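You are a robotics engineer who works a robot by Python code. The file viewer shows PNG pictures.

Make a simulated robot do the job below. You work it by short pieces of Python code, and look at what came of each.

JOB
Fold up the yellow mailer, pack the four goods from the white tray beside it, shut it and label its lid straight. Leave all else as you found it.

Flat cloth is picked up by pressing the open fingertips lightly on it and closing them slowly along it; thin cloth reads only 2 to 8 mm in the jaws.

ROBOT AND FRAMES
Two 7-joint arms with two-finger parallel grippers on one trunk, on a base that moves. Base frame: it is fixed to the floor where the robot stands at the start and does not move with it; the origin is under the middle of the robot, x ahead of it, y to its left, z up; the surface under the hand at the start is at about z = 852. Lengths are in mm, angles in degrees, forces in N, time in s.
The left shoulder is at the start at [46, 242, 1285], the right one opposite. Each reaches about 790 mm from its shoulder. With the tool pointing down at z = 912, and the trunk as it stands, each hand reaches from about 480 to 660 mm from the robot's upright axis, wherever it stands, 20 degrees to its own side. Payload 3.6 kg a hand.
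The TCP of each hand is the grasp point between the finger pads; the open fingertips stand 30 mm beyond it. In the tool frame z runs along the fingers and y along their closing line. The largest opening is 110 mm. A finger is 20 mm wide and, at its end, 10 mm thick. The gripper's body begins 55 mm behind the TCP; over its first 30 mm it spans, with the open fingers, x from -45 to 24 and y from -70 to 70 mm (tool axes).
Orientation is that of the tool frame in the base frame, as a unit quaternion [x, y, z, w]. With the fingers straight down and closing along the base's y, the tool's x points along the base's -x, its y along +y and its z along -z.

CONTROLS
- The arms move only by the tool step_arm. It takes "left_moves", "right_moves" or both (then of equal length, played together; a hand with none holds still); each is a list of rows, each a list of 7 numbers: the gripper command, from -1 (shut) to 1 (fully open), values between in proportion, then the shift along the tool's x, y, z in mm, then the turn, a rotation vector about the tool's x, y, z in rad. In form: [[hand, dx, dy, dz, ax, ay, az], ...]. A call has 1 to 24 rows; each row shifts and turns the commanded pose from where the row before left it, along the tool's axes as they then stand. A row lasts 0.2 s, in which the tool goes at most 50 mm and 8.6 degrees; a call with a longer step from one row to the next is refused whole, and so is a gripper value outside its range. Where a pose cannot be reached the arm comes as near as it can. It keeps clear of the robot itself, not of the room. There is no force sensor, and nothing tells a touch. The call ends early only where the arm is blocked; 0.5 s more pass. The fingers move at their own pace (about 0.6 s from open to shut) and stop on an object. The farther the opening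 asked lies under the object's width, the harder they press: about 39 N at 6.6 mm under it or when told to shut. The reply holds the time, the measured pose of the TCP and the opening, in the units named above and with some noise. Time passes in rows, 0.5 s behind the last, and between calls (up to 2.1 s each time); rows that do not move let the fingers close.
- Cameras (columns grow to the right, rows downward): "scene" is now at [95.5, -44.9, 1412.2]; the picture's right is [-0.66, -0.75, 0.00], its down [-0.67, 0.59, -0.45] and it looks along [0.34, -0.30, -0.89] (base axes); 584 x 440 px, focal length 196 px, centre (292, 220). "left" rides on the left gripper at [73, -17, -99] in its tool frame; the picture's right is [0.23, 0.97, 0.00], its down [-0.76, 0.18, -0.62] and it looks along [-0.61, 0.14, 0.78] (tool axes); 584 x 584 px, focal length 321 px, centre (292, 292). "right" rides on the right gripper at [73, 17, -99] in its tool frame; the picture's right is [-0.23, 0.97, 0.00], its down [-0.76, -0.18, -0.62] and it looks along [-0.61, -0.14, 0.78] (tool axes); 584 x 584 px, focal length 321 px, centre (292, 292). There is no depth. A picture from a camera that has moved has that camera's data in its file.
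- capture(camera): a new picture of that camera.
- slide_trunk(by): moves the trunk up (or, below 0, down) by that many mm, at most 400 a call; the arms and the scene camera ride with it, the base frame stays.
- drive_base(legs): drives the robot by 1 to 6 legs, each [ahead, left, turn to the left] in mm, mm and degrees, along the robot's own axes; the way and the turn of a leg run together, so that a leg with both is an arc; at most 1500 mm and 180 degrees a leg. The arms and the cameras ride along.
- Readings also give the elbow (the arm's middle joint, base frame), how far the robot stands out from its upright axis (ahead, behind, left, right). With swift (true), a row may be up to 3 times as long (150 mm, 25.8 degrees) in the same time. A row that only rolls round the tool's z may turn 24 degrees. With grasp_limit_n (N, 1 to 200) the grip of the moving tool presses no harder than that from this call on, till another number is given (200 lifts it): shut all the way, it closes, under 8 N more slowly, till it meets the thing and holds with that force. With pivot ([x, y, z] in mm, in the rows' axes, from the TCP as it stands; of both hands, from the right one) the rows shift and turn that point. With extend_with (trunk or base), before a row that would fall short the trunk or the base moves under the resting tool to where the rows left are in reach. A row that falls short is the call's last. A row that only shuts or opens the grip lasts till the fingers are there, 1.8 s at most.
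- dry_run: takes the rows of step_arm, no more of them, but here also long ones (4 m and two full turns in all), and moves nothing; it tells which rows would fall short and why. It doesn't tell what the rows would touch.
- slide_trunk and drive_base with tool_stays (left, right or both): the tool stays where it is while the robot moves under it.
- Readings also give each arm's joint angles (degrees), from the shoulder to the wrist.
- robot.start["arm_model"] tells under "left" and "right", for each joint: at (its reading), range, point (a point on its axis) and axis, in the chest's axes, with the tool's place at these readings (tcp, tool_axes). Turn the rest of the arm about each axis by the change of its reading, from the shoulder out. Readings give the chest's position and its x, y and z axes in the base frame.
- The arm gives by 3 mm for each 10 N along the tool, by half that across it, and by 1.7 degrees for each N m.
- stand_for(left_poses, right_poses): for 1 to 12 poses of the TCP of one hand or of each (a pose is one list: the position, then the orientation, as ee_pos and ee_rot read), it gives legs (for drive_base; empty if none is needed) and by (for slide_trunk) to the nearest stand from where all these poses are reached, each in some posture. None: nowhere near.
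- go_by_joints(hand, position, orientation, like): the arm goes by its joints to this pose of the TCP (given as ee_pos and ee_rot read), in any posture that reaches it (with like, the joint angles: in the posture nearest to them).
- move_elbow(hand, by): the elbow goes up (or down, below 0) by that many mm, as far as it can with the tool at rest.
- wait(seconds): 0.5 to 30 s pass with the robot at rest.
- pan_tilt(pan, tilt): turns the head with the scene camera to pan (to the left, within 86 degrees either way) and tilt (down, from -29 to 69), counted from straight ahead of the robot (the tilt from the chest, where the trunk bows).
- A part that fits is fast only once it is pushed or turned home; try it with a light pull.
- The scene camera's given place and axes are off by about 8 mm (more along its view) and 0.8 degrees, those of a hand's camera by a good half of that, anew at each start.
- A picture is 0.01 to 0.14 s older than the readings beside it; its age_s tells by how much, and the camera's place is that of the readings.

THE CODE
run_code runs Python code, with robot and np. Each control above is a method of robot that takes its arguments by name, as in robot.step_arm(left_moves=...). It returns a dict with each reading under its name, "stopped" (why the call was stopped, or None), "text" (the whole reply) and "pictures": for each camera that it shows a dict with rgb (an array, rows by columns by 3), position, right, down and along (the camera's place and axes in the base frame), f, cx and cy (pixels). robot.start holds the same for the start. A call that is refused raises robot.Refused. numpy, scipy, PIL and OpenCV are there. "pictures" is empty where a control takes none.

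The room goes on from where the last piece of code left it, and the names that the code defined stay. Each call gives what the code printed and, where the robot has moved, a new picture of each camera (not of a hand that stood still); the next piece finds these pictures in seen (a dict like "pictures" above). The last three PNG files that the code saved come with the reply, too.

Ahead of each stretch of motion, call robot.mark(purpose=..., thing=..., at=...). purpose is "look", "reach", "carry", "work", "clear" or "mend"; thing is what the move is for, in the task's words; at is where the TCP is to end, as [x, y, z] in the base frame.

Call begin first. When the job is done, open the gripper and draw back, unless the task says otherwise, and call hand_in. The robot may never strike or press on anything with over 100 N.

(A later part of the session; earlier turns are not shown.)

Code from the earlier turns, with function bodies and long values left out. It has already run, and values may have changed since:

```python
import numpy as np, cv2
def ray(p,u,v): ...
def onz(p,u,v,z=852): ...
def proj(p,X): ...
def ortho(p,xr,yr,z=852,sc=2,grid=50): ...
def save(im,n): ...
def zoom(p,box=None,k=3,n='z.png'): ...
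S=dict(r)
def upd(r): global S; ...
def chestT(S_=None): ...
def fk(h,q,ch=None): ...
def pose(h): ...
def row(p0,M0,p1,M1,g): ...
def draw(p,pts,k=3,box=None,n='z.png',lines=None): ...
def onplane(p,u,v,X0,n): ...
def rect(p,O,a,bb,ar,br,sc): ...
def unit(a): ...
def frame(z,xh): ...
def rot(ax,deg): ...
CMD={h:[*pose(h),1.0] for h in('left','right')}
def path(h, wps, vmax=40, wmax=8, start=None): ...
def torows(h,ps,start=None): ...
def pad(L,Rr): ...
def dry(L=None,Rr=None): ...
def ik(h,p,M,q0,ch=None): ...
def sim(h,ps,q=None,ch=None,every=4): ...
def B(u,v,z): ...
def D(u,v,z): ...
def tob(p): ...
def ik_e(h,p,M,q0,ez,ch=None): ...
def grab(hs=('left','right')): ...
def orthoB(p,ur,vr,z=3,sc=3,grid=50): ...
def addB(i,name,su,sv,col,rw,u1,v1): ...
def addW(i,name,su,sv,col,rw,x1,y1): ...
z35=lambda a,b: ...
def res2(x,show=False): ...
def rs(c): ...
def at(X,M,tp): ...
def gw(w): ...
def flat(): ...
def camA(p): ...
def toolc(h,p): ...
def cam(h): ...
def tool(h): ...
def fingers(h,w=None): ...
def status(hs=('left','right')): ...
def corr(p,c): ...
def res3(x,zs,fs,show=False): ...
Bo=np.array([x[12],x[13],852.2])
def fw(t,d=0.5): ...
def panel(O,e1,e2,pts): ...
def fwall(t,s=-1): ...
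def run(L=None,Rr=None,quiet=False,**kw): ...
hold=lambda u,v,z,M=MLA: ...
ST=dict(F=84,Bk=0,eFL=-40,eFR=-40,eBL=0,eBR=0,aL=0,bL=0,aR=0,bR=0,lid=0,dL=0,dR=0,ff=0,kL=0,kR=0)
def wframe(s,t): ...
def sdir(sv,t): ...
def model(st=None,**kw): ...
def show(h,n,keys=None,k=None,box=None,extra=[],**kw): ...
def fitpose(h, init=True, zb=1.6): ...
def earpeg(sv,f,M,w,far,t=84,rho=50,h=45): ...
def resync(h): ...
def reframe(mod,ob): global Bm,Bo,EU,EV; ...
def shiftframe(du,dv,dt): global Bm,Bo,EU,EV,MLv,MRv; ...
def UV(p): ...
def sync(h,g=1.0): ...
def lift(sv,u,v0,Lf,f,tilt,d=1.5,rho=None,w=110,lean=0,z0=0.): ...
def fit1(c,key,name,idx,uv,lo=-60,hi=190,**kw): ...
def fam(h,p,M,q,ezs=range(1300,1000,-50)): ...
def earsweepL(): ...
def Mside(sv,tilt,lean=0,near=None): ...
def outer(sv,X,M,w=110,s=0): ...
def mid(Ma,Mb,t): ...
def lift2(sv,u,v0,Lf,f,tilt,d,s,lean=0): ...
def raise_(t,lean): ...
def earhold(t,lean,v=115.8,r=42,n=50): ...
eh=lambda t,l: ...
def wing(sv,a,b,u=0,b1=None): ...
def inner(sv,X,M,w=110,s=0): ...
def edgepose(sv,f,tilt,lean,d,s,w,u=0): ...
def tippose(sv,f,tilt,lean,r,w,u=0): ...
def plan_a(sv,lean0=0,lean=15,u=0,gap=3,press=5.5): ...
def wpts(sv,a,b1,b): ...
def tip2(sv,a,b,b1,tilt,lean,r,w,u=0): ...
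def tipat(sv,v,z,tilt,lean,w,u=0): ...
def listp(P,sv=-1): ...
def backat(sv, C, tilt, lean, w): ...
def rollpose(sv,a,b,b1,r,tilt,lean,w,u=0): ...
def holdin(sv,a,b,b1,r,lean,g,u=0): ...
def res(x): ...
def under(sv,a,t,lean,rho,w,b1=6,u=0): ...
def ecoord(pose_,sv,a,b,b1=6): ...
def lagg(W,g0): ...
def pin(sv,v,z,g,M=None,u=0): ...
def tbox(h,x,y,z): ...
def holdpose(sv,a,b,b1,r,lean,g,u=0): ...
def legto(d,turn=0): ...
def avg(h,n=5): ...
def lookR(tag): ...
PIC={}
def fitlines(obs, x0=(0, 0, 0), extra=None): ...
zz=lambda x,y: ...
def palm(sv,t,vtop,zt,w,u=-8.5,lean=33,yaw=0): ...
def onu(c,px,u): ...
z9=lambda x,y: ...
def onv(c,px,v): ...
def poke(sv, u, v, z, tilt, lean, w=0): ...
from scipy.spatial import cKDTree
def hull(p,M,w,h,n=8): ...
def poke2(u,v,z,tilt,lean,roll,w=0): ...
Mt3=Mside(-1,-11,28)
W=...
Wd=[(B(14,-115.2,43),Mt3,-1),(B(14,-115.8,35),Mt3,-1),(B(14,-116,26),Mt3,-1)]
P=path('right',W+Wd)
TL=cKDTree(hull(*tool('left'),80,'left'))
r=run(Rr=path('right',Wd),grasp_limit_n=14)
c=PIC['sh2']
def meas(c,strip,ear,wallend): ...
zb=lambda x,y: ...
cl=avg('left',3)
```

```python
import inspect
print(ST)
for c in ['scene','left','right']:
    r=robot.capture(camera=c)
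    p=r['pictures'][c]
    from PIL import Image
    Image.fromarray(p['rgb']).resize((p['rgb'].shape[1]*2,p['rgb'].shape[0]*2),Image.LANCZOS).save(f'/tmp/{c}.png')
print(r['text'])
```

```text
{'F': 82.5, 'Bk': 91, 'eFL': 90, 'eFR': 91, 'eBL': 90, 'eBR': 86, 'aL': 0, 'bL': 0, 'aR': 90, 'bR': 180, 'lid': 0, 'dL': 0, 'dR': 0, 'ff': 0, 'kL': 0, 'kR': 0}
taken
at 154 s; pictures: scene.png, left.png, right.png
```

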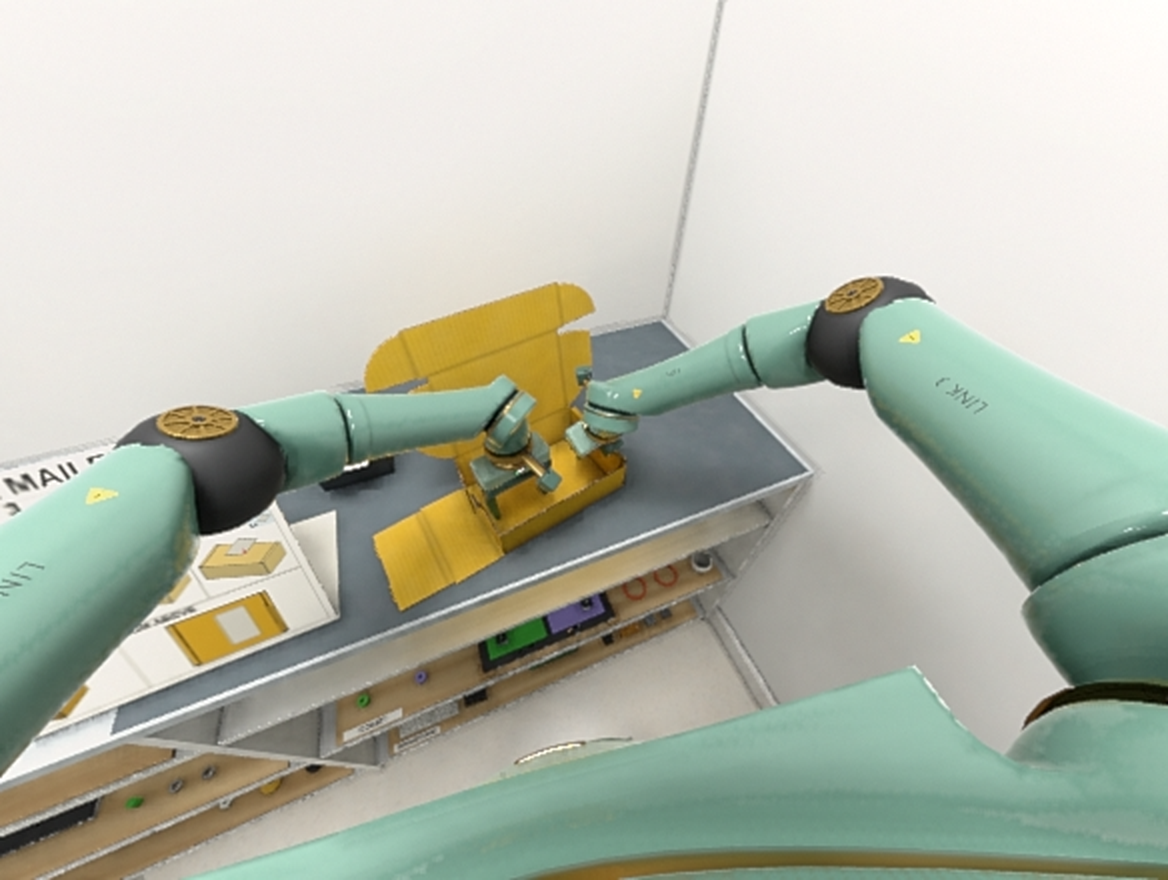

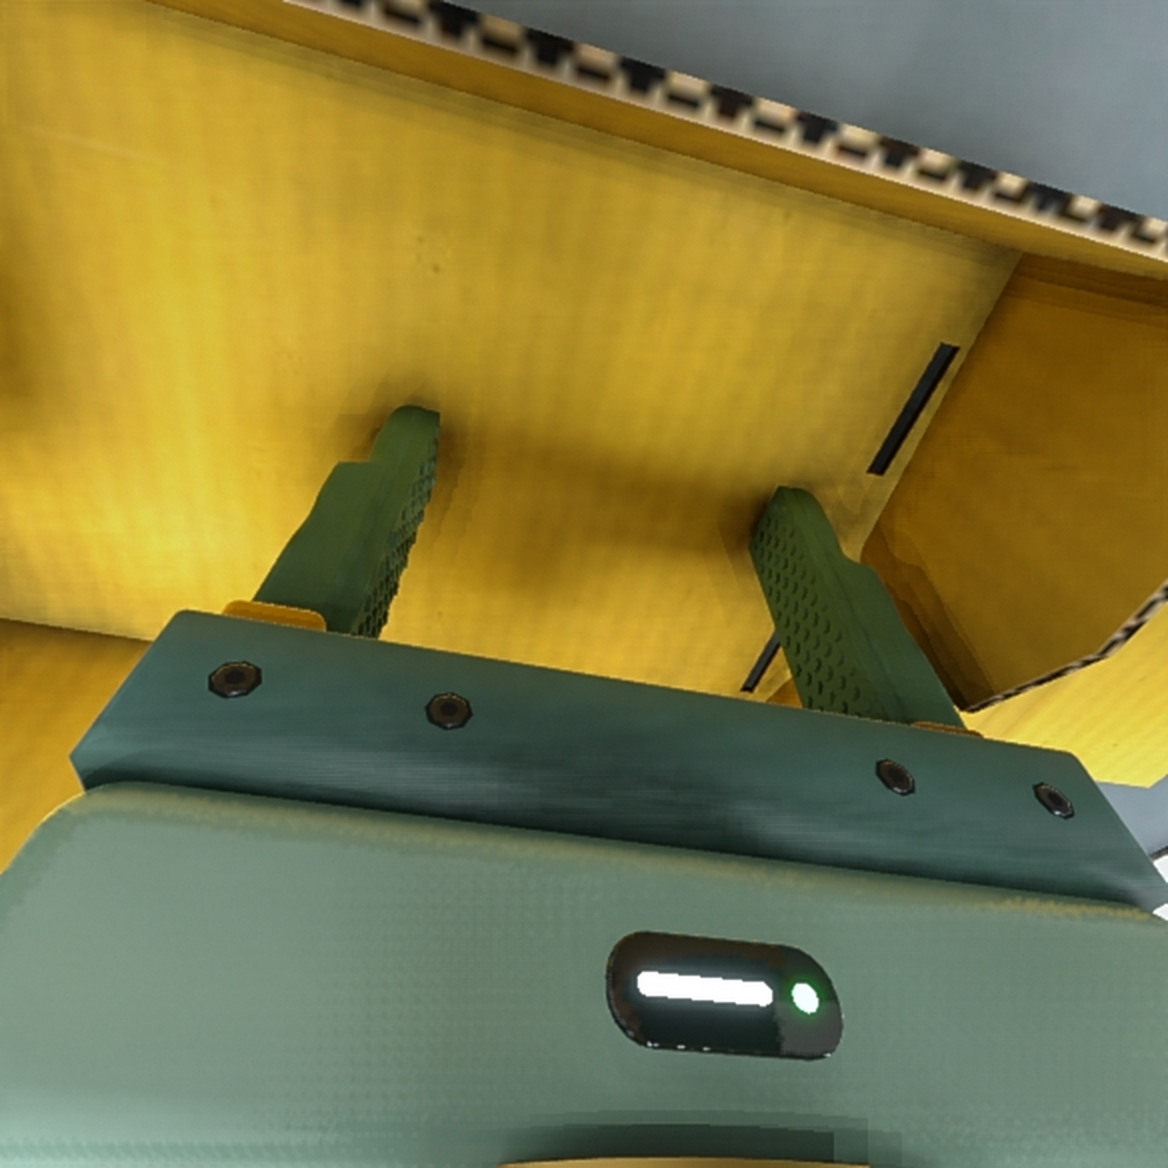

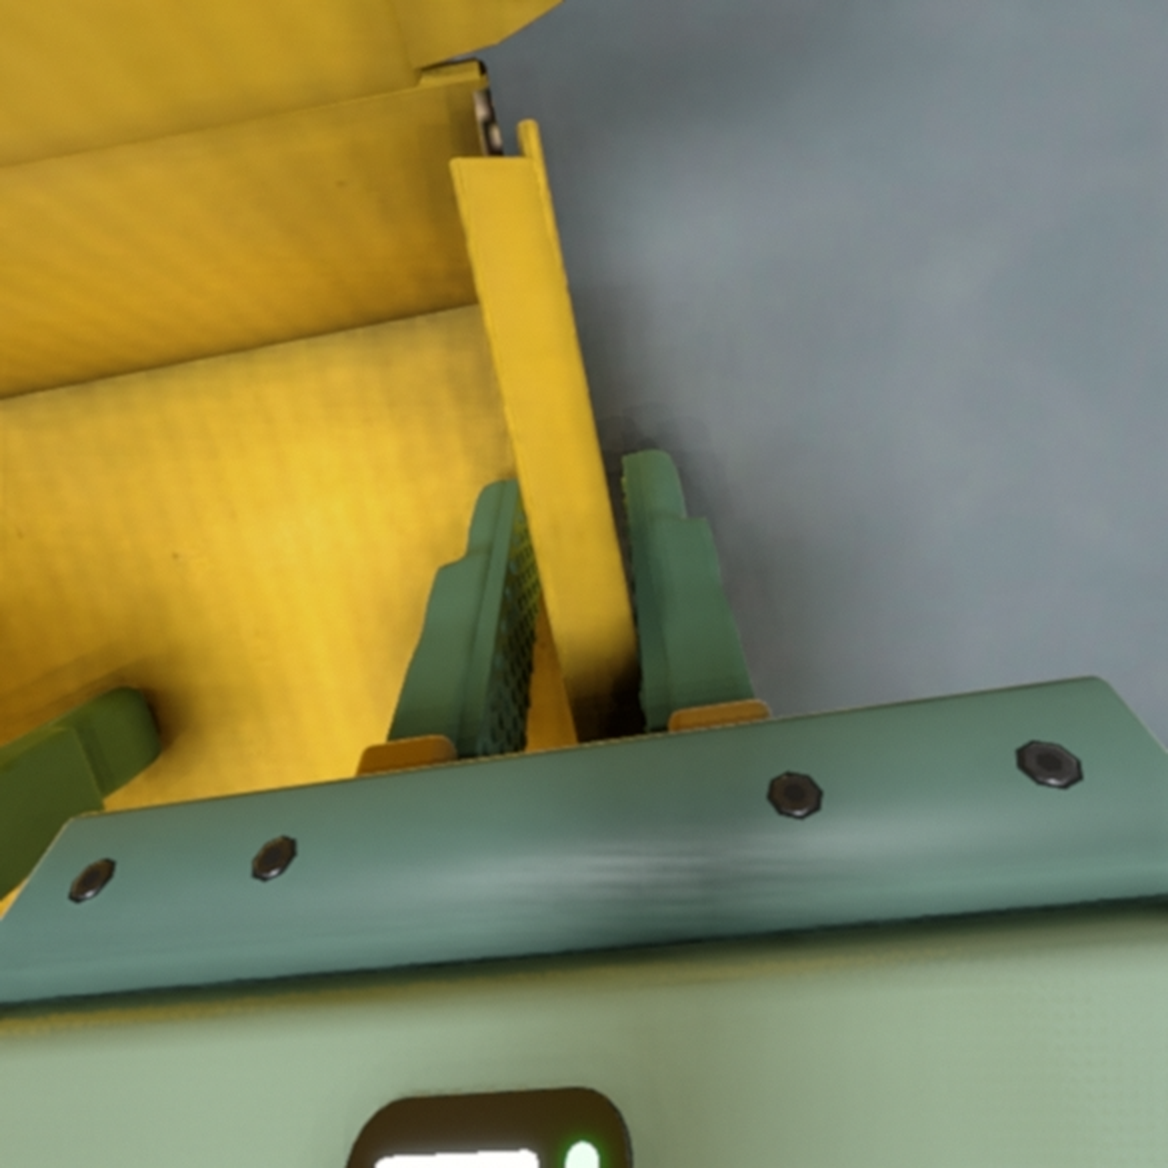

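```python
import dis, types
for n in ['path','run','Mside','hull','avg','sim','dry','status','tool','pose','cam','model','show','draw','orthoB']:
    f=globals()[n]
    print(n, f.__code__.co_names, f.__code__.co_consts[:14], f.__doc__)
status()
print(CMD)
```

```text
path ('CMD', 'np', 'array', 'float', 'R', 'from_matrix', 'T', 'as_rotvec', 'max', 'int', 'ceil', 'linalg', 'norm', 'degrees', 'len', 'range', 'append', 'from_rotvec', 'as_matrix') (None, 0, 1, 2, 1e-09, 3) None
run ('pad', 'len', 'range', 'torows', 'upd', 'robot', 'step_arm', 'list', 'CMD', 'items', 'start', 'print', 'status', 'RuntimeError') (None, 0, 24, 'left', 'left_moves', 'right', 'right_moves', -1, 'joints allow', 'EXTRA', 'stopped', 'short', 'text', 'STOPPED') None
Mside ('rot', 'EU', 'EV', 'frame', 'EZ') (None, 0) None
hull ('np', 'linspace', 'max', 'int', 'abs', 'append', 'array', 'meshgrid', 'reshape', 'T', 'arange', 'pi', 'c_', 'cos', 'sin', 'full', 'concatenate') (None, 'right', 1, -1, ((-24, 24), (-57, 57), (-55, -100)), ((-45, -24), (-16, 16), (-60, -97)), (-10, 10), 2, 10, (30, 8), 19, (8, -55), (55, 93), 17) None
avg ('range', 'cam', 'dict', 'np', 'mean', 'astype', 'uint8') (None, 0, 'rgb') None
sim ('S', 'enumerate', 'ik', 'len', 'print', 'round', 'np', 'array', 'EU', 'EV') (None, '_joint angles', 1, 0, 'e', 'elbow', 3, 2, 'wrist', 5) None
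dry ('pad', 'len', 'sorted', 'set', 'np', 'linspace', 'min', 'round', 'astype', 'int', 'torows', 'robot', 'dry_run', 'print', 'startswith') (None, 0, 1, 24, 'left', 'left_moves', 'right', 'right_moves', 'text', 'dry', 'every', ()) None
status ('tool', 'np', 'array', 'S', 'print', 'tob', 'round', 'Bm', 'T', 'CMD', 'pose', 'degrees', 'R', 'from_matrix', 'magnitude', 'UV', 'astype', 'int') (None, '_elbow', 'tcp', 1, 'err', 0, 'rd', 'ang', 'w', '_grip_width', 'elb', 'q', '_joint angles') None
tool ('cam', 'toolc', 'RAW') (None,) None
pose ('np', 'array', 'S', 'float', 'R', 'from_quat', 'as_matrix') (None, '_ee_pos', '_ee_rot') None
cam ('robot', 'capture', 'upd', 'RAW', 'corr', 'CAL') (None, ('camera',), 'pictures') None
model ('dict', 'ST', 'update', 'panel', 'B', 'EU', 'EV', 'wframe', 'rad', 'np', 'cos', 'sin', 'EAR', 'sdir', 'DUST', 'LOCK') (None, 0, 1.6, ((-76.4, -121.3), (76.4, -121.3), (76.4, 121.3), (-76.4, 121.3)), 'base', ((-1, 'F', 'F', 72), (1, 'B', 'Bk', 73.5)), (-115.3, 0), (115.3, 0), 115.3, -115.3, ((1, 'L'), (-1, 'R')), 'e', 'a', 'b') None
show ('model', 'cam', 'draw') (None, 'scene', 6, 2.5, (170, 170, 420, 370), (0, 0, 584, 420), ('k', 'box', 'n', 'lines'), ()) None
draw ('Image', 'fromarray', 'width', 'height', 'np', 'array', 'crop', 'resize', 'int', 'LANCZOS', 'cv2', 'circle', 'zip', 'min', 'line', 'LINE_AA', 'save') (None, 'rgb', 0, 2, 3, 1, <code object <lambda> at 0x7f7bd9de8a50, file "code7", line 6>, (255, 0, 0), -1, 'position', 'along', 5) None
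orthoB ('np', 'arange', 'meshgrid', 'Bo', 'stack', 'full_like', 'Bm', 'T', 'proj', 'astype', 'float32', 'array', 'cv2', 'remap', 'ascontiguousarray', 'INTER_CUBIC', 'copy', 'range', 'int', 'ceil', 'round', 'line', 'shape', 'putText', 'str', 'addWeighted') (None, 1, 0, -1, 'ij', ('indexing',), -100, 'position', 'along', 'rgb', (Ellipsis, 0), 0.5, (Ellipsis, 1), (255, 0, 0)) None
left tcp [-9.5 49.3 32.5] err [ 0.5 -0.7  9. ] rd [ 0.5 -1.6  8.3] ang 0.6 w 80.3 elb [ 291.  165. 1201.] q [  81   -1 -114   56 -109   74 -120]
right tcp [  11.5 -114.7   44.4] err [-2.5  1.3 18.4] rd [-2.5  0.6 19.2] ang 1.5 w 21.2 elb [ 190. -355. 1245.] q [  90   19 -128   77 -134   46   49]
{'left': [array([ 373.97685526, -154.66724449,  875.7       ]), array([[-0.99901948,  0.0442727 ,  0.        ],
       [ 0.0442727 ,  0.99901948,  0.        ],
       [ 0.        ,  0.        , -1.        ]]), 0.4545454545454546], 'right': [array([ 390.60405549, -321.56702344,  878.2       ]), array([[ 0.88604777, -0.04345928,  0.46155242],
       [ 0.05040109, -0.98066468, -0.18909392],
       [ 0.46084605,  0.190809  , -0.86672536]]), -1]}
at 154 s; pictures: none, as the robot has not moved
```

```python
from scipy.spatial import cKDTree
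def clear(ps,h,other=None):
    o='right' if h=='left' else 'left'
    if other is None:
        p,M=pose(o); other=hull(p,M,S[o+'_grip_width'],o)
    T=cKDTree(other); out=[]
    for q in ps:
        H=hull(q[0],q[1],(q[2]+1)*55,h)
        out.append(round(T.query(H)[0].min()))
    return out
Ml=Mside(1,42,-5)
ps=path('left',[(B(-12,45,62),Mside(1,12,-2),0.2),(B(-15,12,88),Ml,-0.3)])
print(len(ps),[np.round(tob(p[0]),0) for p in ps])
print(clear(ps,'left'))
for p in ps:
    Hh=np.array([tob(x) for x in hull(p[0],p[1],(p[2]+1)*55,'left')])
    low=Hh[Hh[:,2]<80]
    print(np.round(Hh.min(0)),np.round(Hh.max(0)), 'low',np.round(low.min(0)) if len(low) else None,np.round(low.max(0)) if len(low) else None)
sim('left',ps)
dry(L=ps)
```

```text
6 [array([-11.,  47.,  43.]), array([-12.,  45.,  62.]), array([-13.,  37.,  68.]), array([-14.,  28.,  75.]), array([-14.,  20.,  82.]), array([-15.,  12.,  88.])]
[42, 44, 44, 41, 32, 20]
[-103.   -5.    8.] [ 48. 128. 291.] low [-22.  -5.   8.] [ -0. 103.  80.]
[-102.   -8.   23.] [ 51. 149. 312.] low [-23.  -8.  23.] [ -1. 102.  80.]
[-102.   -2.   30.] [ 54. 170. 317.] low [-24.  -2.  30.] [-2. 79. 80.]
[-101.  -11.   35.] [ 56. 188. 317.] low [-25. -11.  35.] [-2. 71. 79.]
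[-101.  -21.   40.] [ 58. 203. 313.] low [-27. -21.  40.] [-3. 63. 80.]
[-100.  -30.   46.] [ 61. 216. 306.] low [-28. -24.  46.] [-3. 54. 80.]
left 3 [  77.   15. -101.   75. -108.   53. -115.] e 0.0 elbow [ 335.  194. 1193.] wrist [ 389.  -73. 1096.]
left 5 [  71.   20.  -93.   77. -102.   41. -121.] e 0.0 elbow [ 329.  221. 1165.] wrist [ 392.  -49. 1081.]
dry 6 every row is in reach
at 154 s; pictures: scene
```

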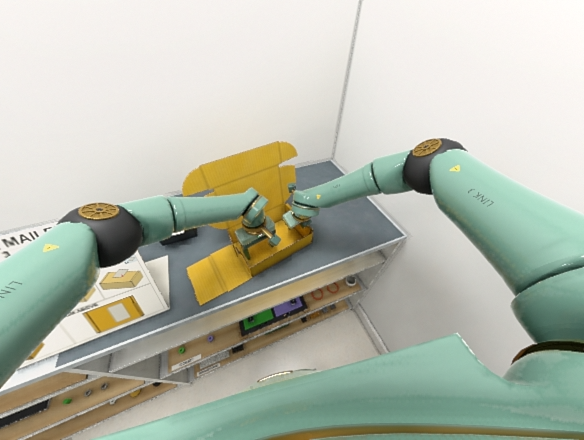

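```python
robot.mark(purpose="look",thing="tabs of the mailer's right inner wall",at=[float(x) for x in B(-15,12,88)])
run(L=ps)
pl=avg('left',6)
zoom(pl,(0,0,584,420),2.5,'l.png')
```

```text
left tcp [-12.7  13.2  86.5] err [ 2.3  1.2 -1.5] rd [ 0.9  0.6 -2.7] ang 0.5 w 38.5 elb [ 285.  280. 1164.] q [  71   20  -94   78 -103   40 -120]
at 157 s; pictures: scene, left, l.png
```

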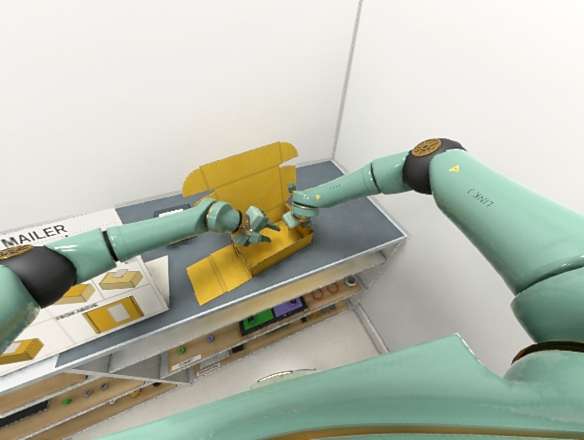

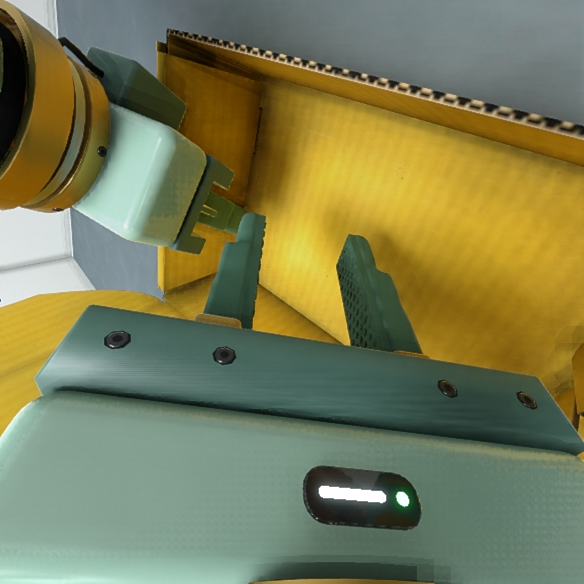

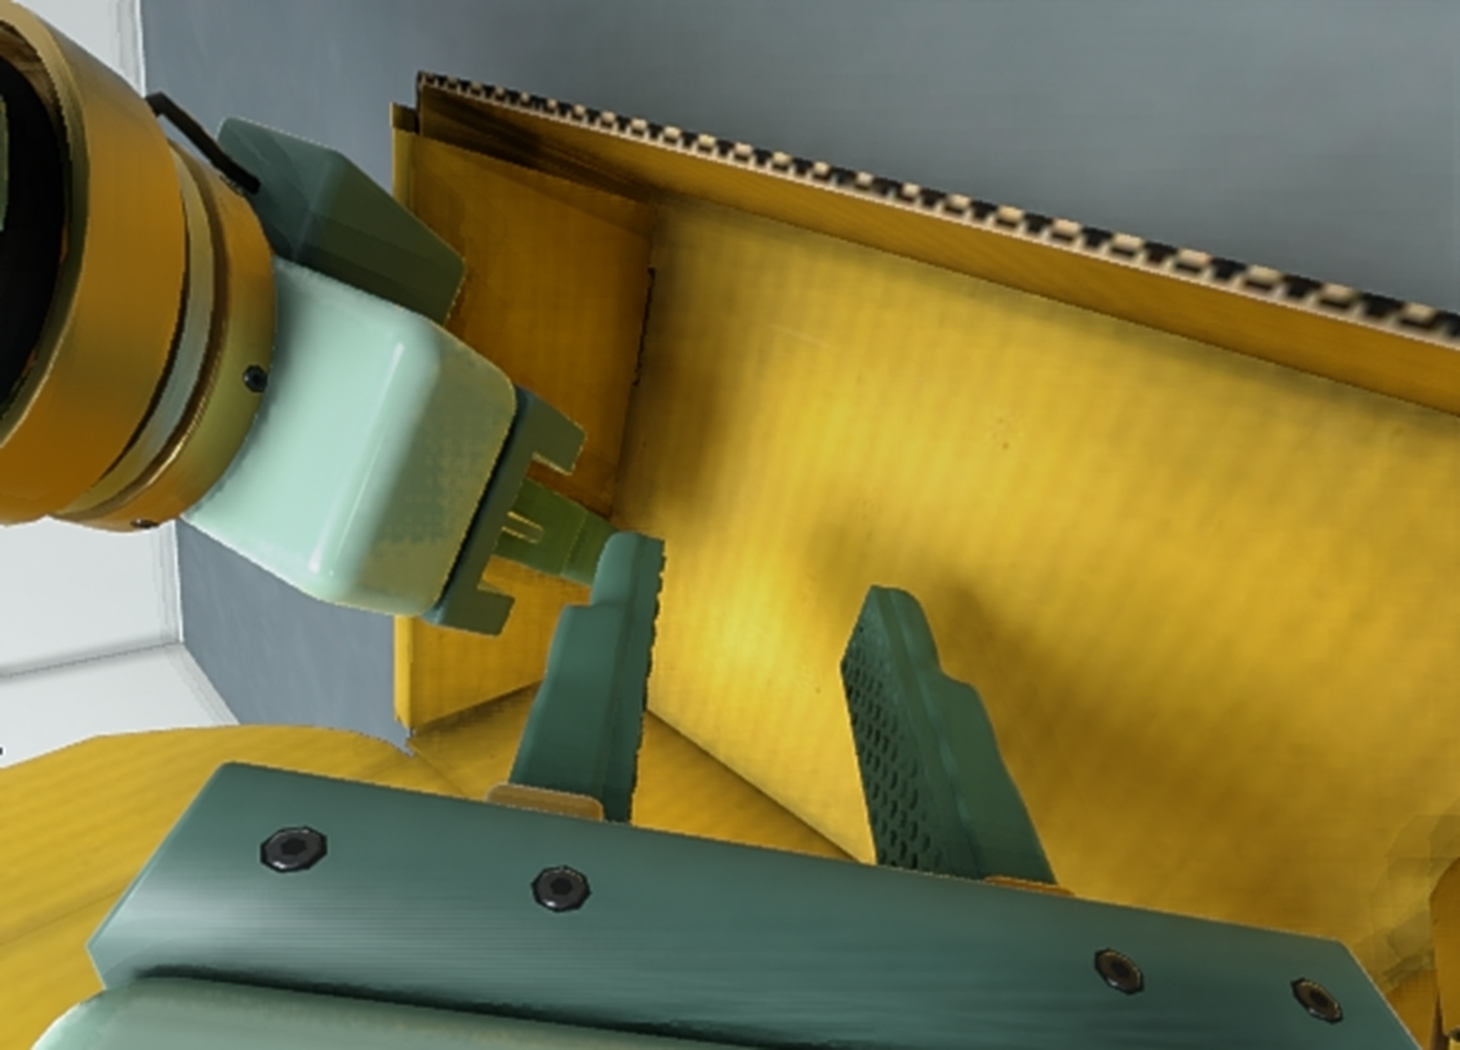

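```python
pl=avg('left',12)
def enh(p,box,k,n,gamma=0.6):
    im=Image.fromarray(p['rgb']).crop(box).resize((int((box[2]-box[0])*k),int((box[3]-box[1])*k)),Image.BICUBIC)
    a=np.array(im).astype(float)/255
    a=a**gamma
    Image.fromarray((a*255).astype(np.uint8)).save('/tmp/'+n)
enh(pl,(225,60,305,220),7,'l1.png')
enh(pl,(140,15,290,135),8,'l2.png')
enh(pl,(140,230,290,330),8,'l3.png')
for xy in [(260.5,107),(254.5,153),(262,82),(246,200)]:
    print(xy,np.round(tob(onz(pl,xy[0],xy[1],854.7)),1))
print(np.round(tob(pl['position']),1))
```

```text
(260.5, 107) [ -56.6 -111.     2.5]
(254.5, 153) [ -26.2 -109.9    2.5]
(262, 82) [ -71.1 -113.2    2.5]
(246, 200) [  10.7 -111.2    2.5]
[-78.8  71.5 184.5]
at 157 s; pictures: l1.png, l2.png, l3.png
```

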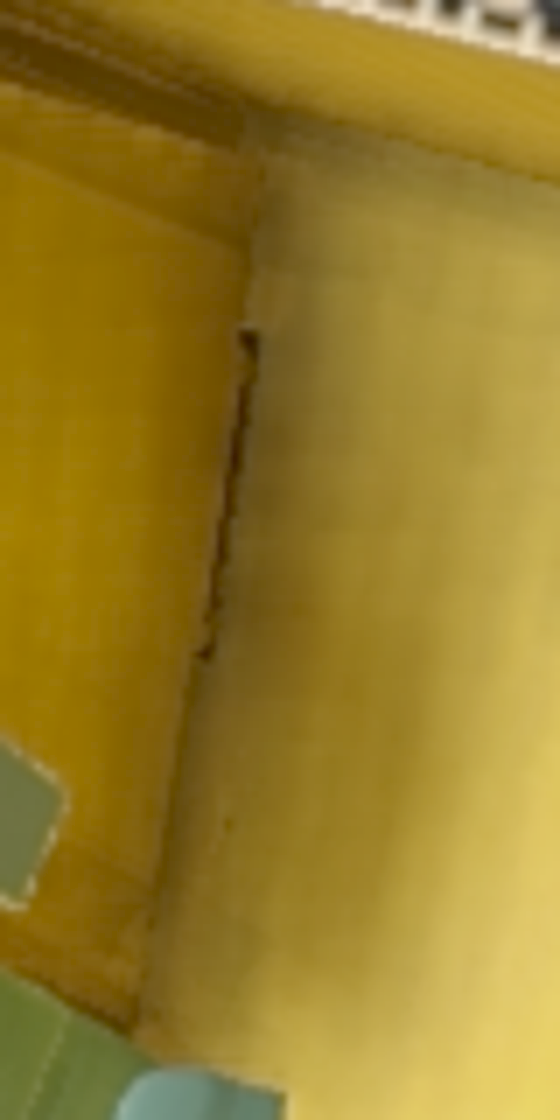

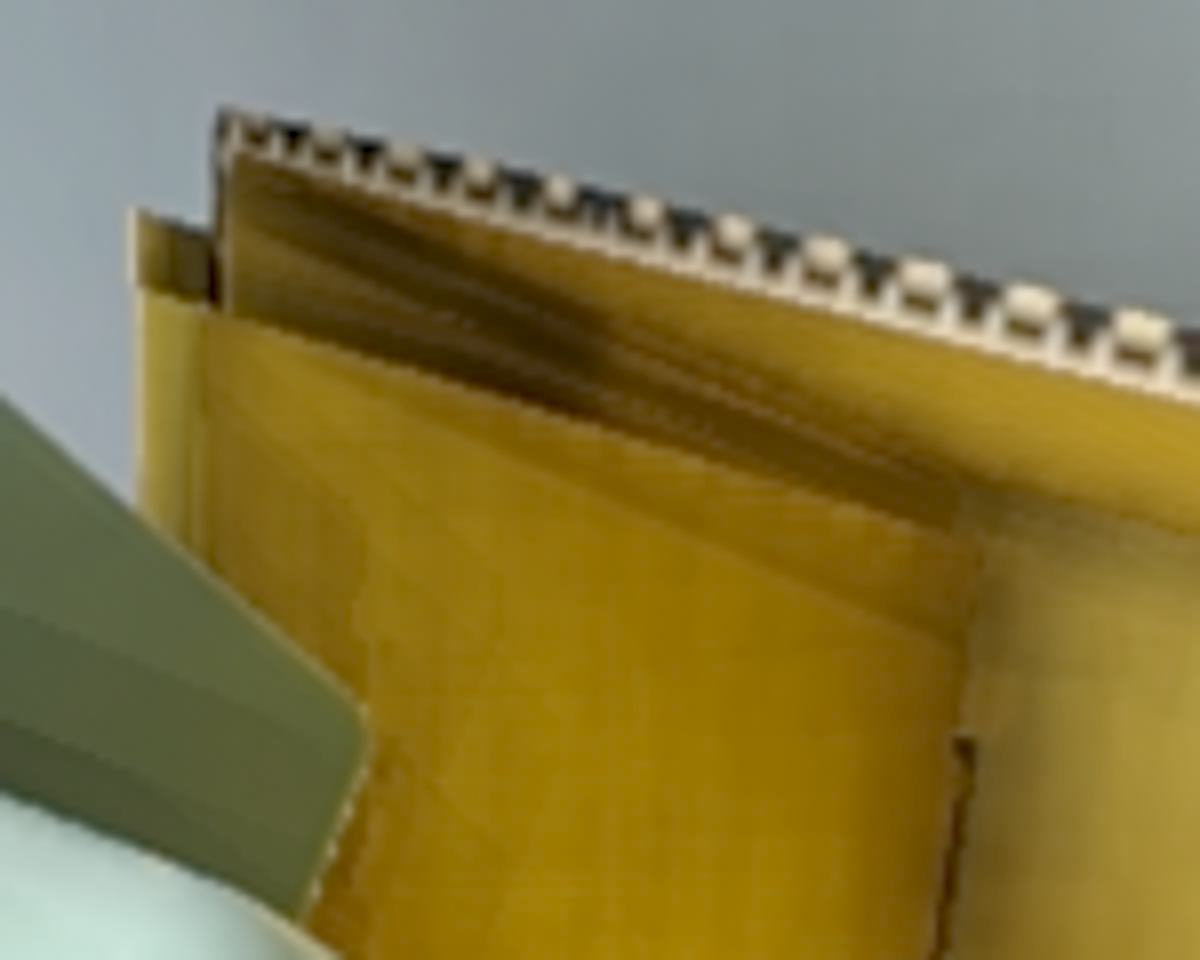

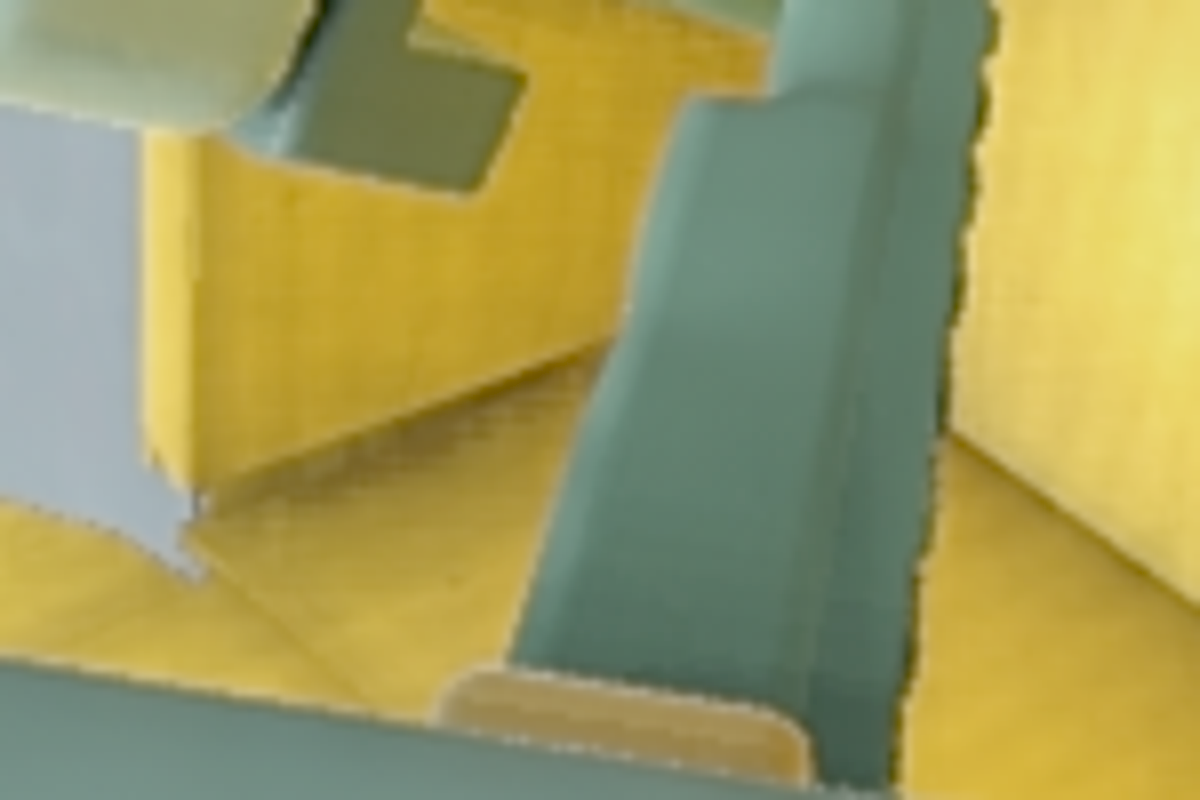

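```python
robot.mark(purpose="work",thing="right inner wall of the mailer: ease the pinch, top stays pressed",at=[float(x) for x in pose('right')[0]])
pr,Mr,_=CMD['right']
run(Rr=[(pr,Mr,gw(32))])
pl2=avg('left',12)
enh(pl2,(225,60,305,220),7,'l1.png')
zoom(pl2,(100,0,400,330),4,'l.png')
```

```text
right tcp [  12.4 -114.    39.1] err [-1.6  2.  13.1] rd [-3.7  1.9 14.1] ang 2.4 w 31.6 elb [ 191. -351. 1246.] q [  90   18 -129   76 -132   46   47]
at 157 s; pictures: scene, right, l1.png, l.png
```

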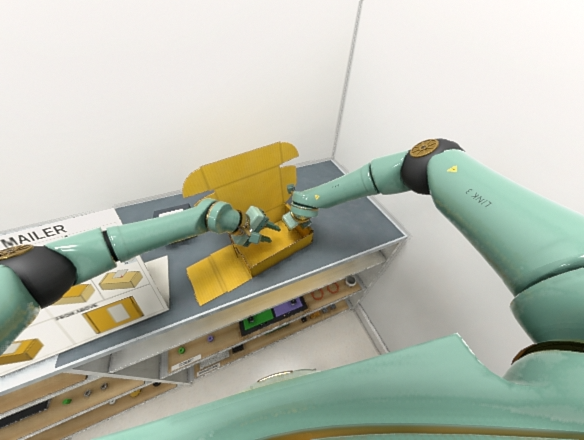

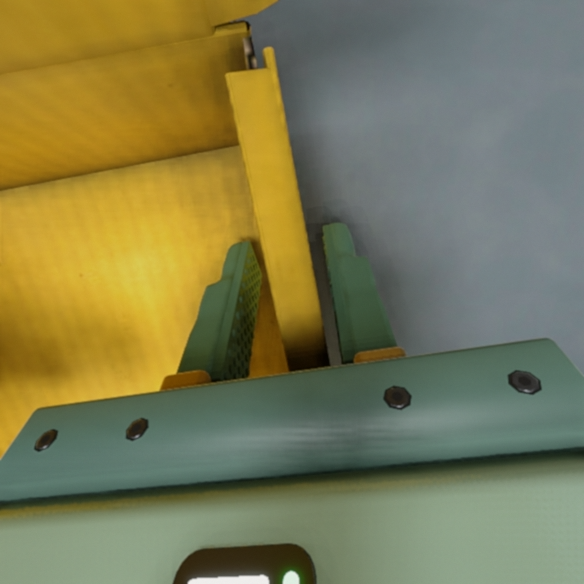

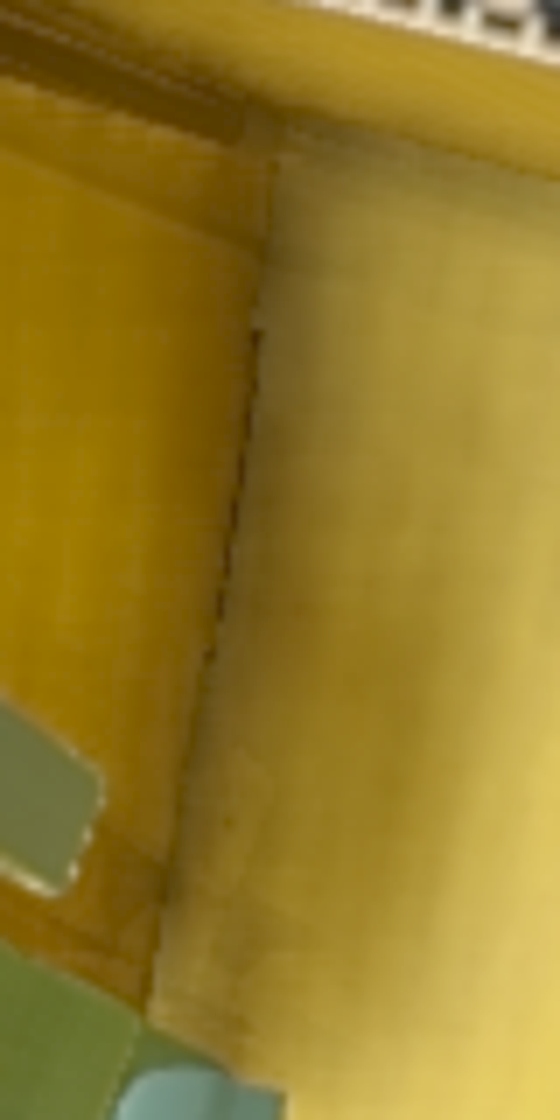

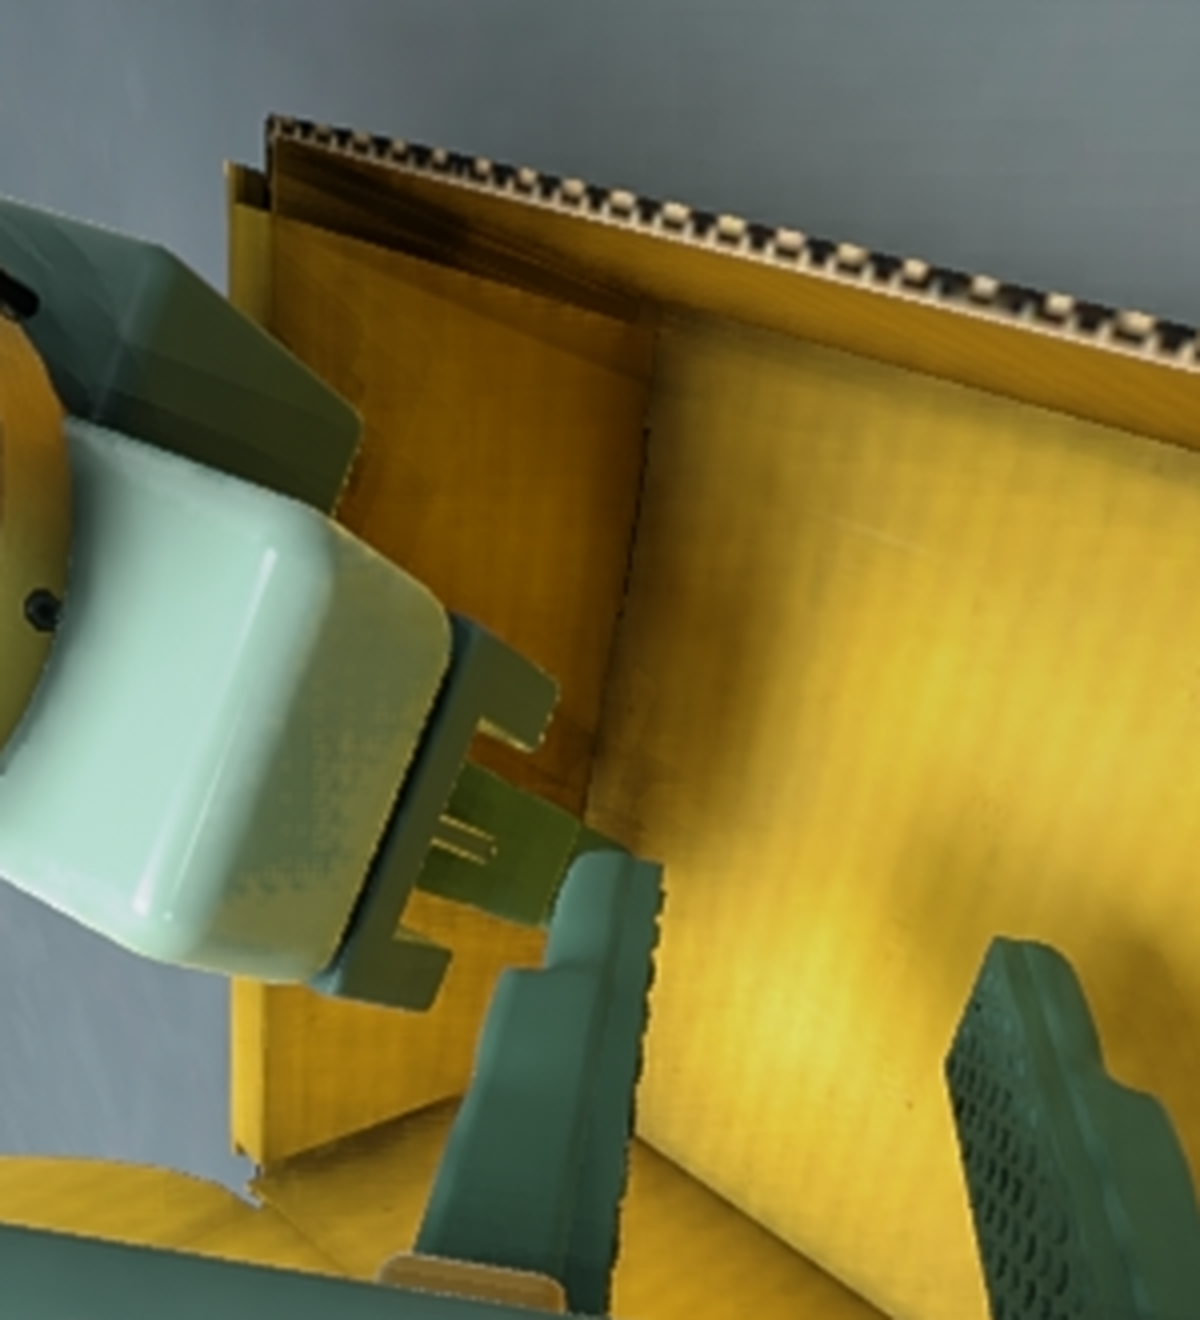

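```python
robot.mark(purpose="work",thing="right inner wall of the mailer: lift palm to check the tabs",at=[float(x) for x in B(14,-114,50)])
run(Rr=path('right',[(B(14,-115,38),Mr,gw(34)),(B(14,-114,52),Mr,gw(38))]))
pl3=avg('left',12)
enh(pl3,(225,60,305,220),7,'l1.png')
zoom(pl3,(100,0,400,330),4,'l.png')
```

```text
right tcp [  15.1 -113.4   52.4] err [1.1 0.6 0.4] rd [-0.5  1.6 -1.7] ang 0.3 w 37.6 elb [ 189. -355. 1247.] q [  91   19 -128   79 -138   48   52]
at 158 s; pictures: scene, right, l1.png, l.png
```

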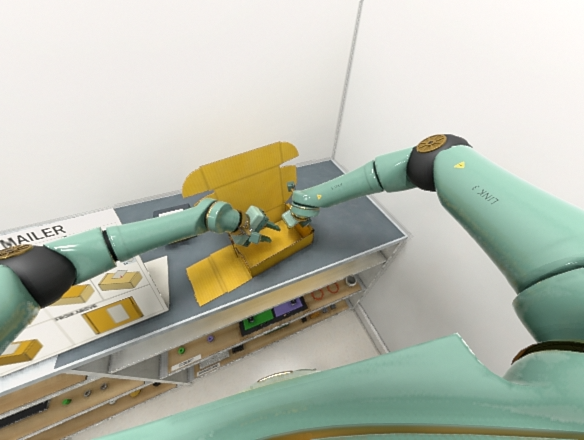

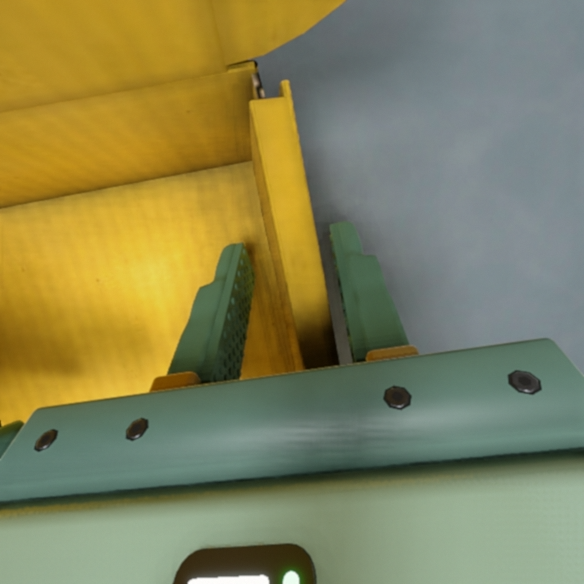

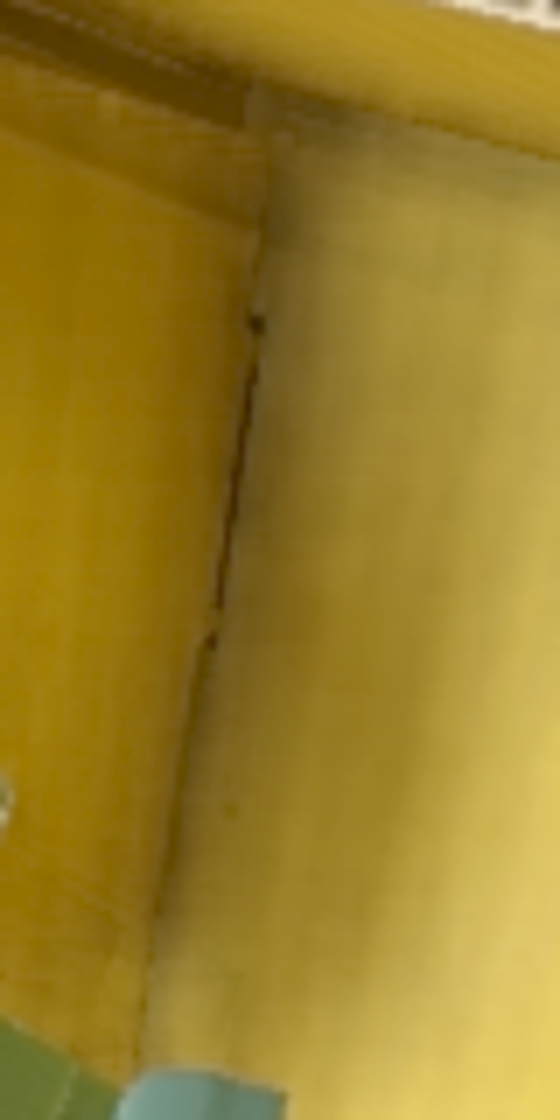

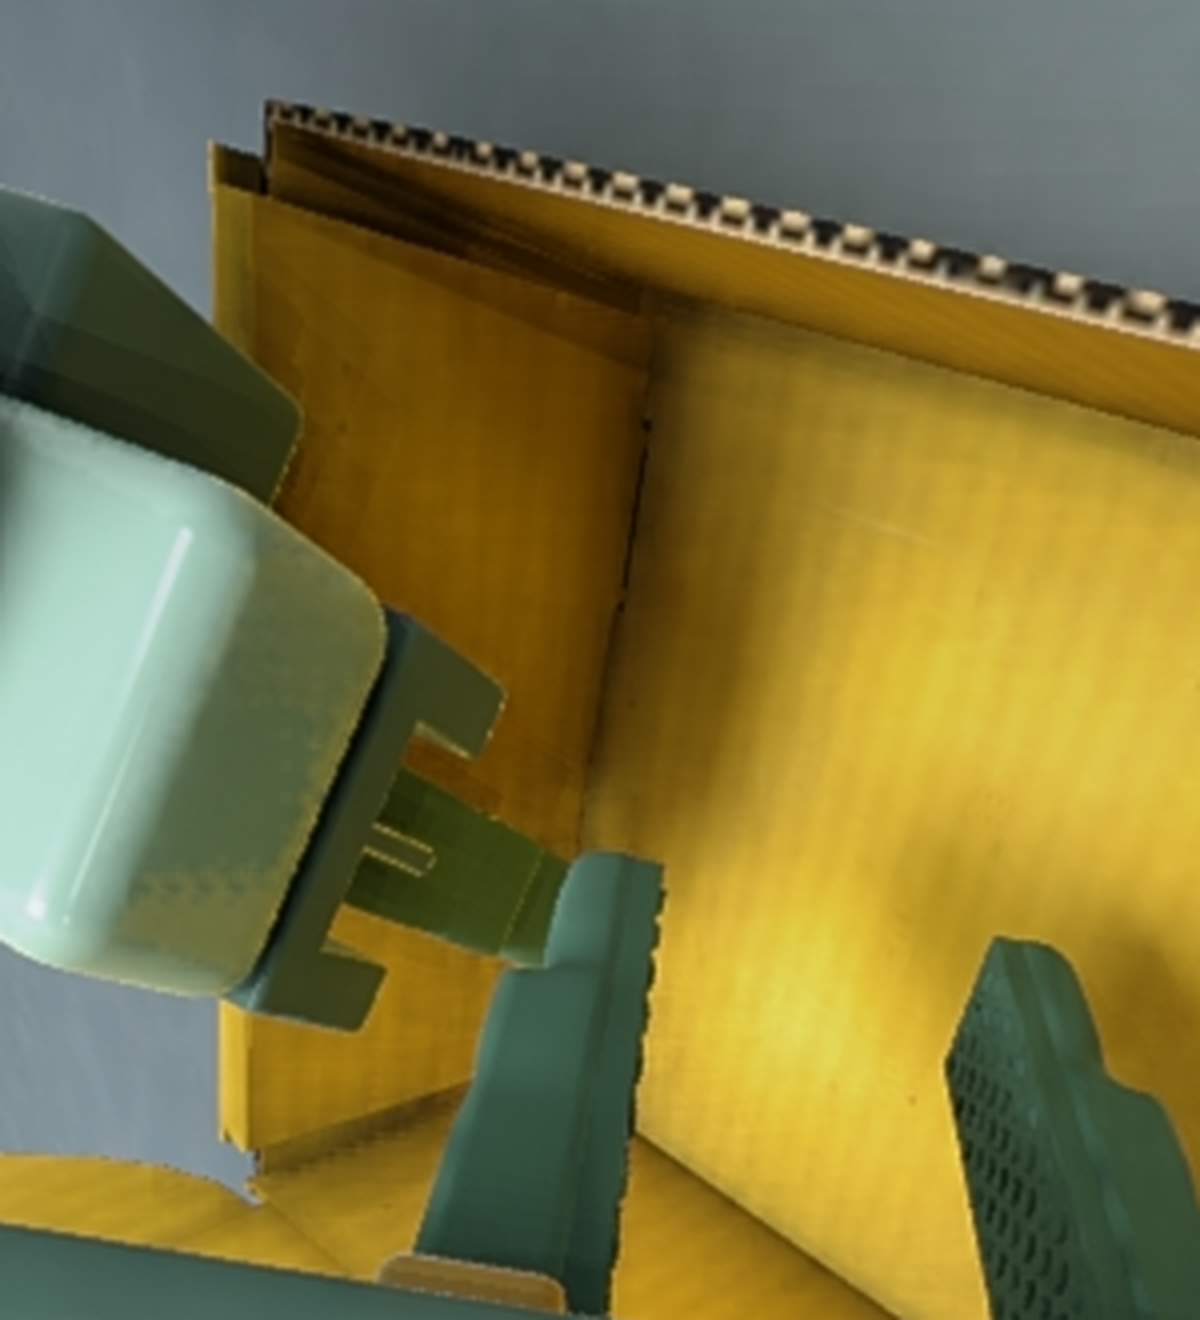

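```python
prr=avg('right',12)
enh(prr,(200,40,360,300),5,'r1.png')
print(np.round(tob(prr['position']),1))
print(S.keys())
```

```text
[  35.9 -107.7  173.1]
dict_keys(['stopped', 'text', 'clock', 'left_ee_pos', 'left_ee_rot', 'left_grip_width', 'left_joint angles', 'left_elbow', 'right_ee_pos', 'right_ee_rot', 'right_grip_width', 'right_joint angles', 'right_elbow', 'trunk travel left (down, up)', 'robot x, y, heading', 'stands out', 'chest position', 'chest axes', 'head pan, tilt', 'pictures', 'taken', "left joints allow a turn about the tool's z of", "right joints allow a turn about the tool's z of", 'stopped in row 8 (right hand)', 'right hand out of reach, approached as far as the arm can'])
at 158 s; pictures: r1.png
```

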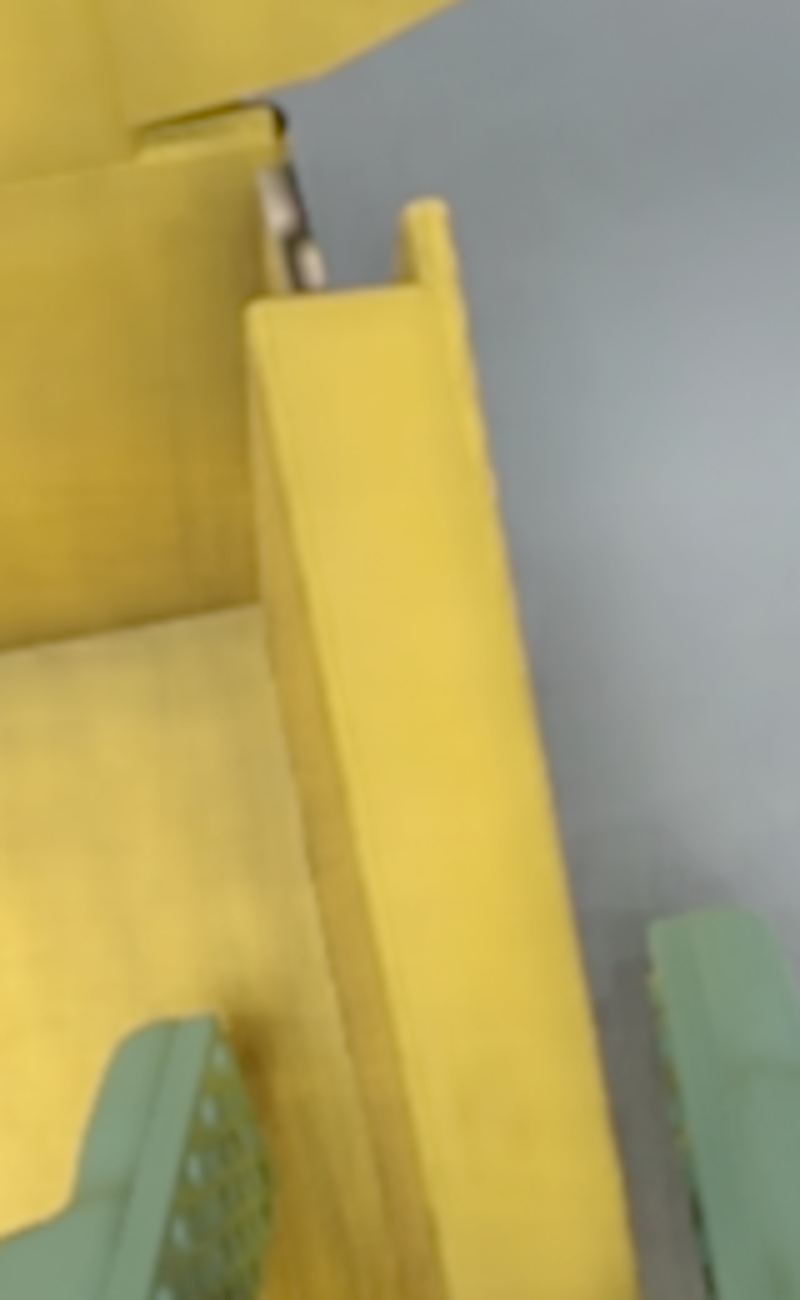

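```python
ST.update(F=83,Bk=82,aR=88)
m=model()
for k,v in m.items(): print(k,np.array(v).shape, np.round([tob(x) for x in v],0).tolist() if k in('lid','eBL','dL','kL','ff') else '')
ps_=avg('scene',8)
for xy in [(169,308),(167,256),(201,304),(187,270)]:
    print(xy,np.round(tob(onz(ps_,xy[0],xy[1],852)),0))
show('scene','s.png',box=(110,130,350,340),k=5)
show('right','r.png')
```

```text
base (5, 3) 
F (5, 3) 
eFL (7, 3) 
eFR (7, 3) 
B (5, 3) 
eBL (7, 3) [[77.0, 115.0, 3.0], [10.0, 115.0, 13.0], [6.0, 115.0, 18.0], [13.0, 115.0, 65.0], [39.0, 115.0, 74.0], [86.0, 115.0, 71.0], [77.0, 115.0, 3.0]]
eBR (7, 3) 
oL (5, 3) 
iL (5, 3) 
s-1L (2, 3) 
s1L (2, 3) 
oR (5, 3) 
iR (5, 3) 
s-1R (2, 3) 
s1R (2, 3) 
lid (5, 3) [[87.0, -107.0, 74.0], [87.0, 107.0, 74.0], [108.0, 107.0, 226.0], [108.0, -107.0, 226.0], [87.0, -107.0, 74.0]]
dL (9, 3) [[87.0, 107.0, 76.0], [87.0, 122.0, 80.0], [89.0, 137.0, 91.0], [92.0, 152.0, 110.0], [96.0, 170.0, 141.0], [104.0, 170.0, 201.0], [106.0, 162.0, 210.0], [107.0, 107.0, 218.0], [87.0, 107.0, 76.0]]
dR (9, 3) 
ff (5, 3) [[108.0, -118.0, 226.0], [108.0, 118.0, 226.0], [118.0, 118.0, 298.0], [118.0, -118.0, 298.0], [108.0, -118.0, 226.0]]
kL (8, 3) [[108.0, 118.0, 228.0], [109.0, 183.0, 233.0], [111.0, 182.0, 246.0], [114.0, 173.0, 268.0], [116.0, 158.0, 284.0], [118.0, 138.0, 295.0], [118.0, 118.0, 298.0], [108.0, 118.0, 228.0]]
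kR (8, 3) 
(169, 308) [-29. 348.  -0.]
(167, 256) [152. 317.  -0.]
(201, 304) [-68. 271.  -0.]
(187, 270) [ 62. 275.  -0.]
at 158 s; pictures: s.png, r.png
```

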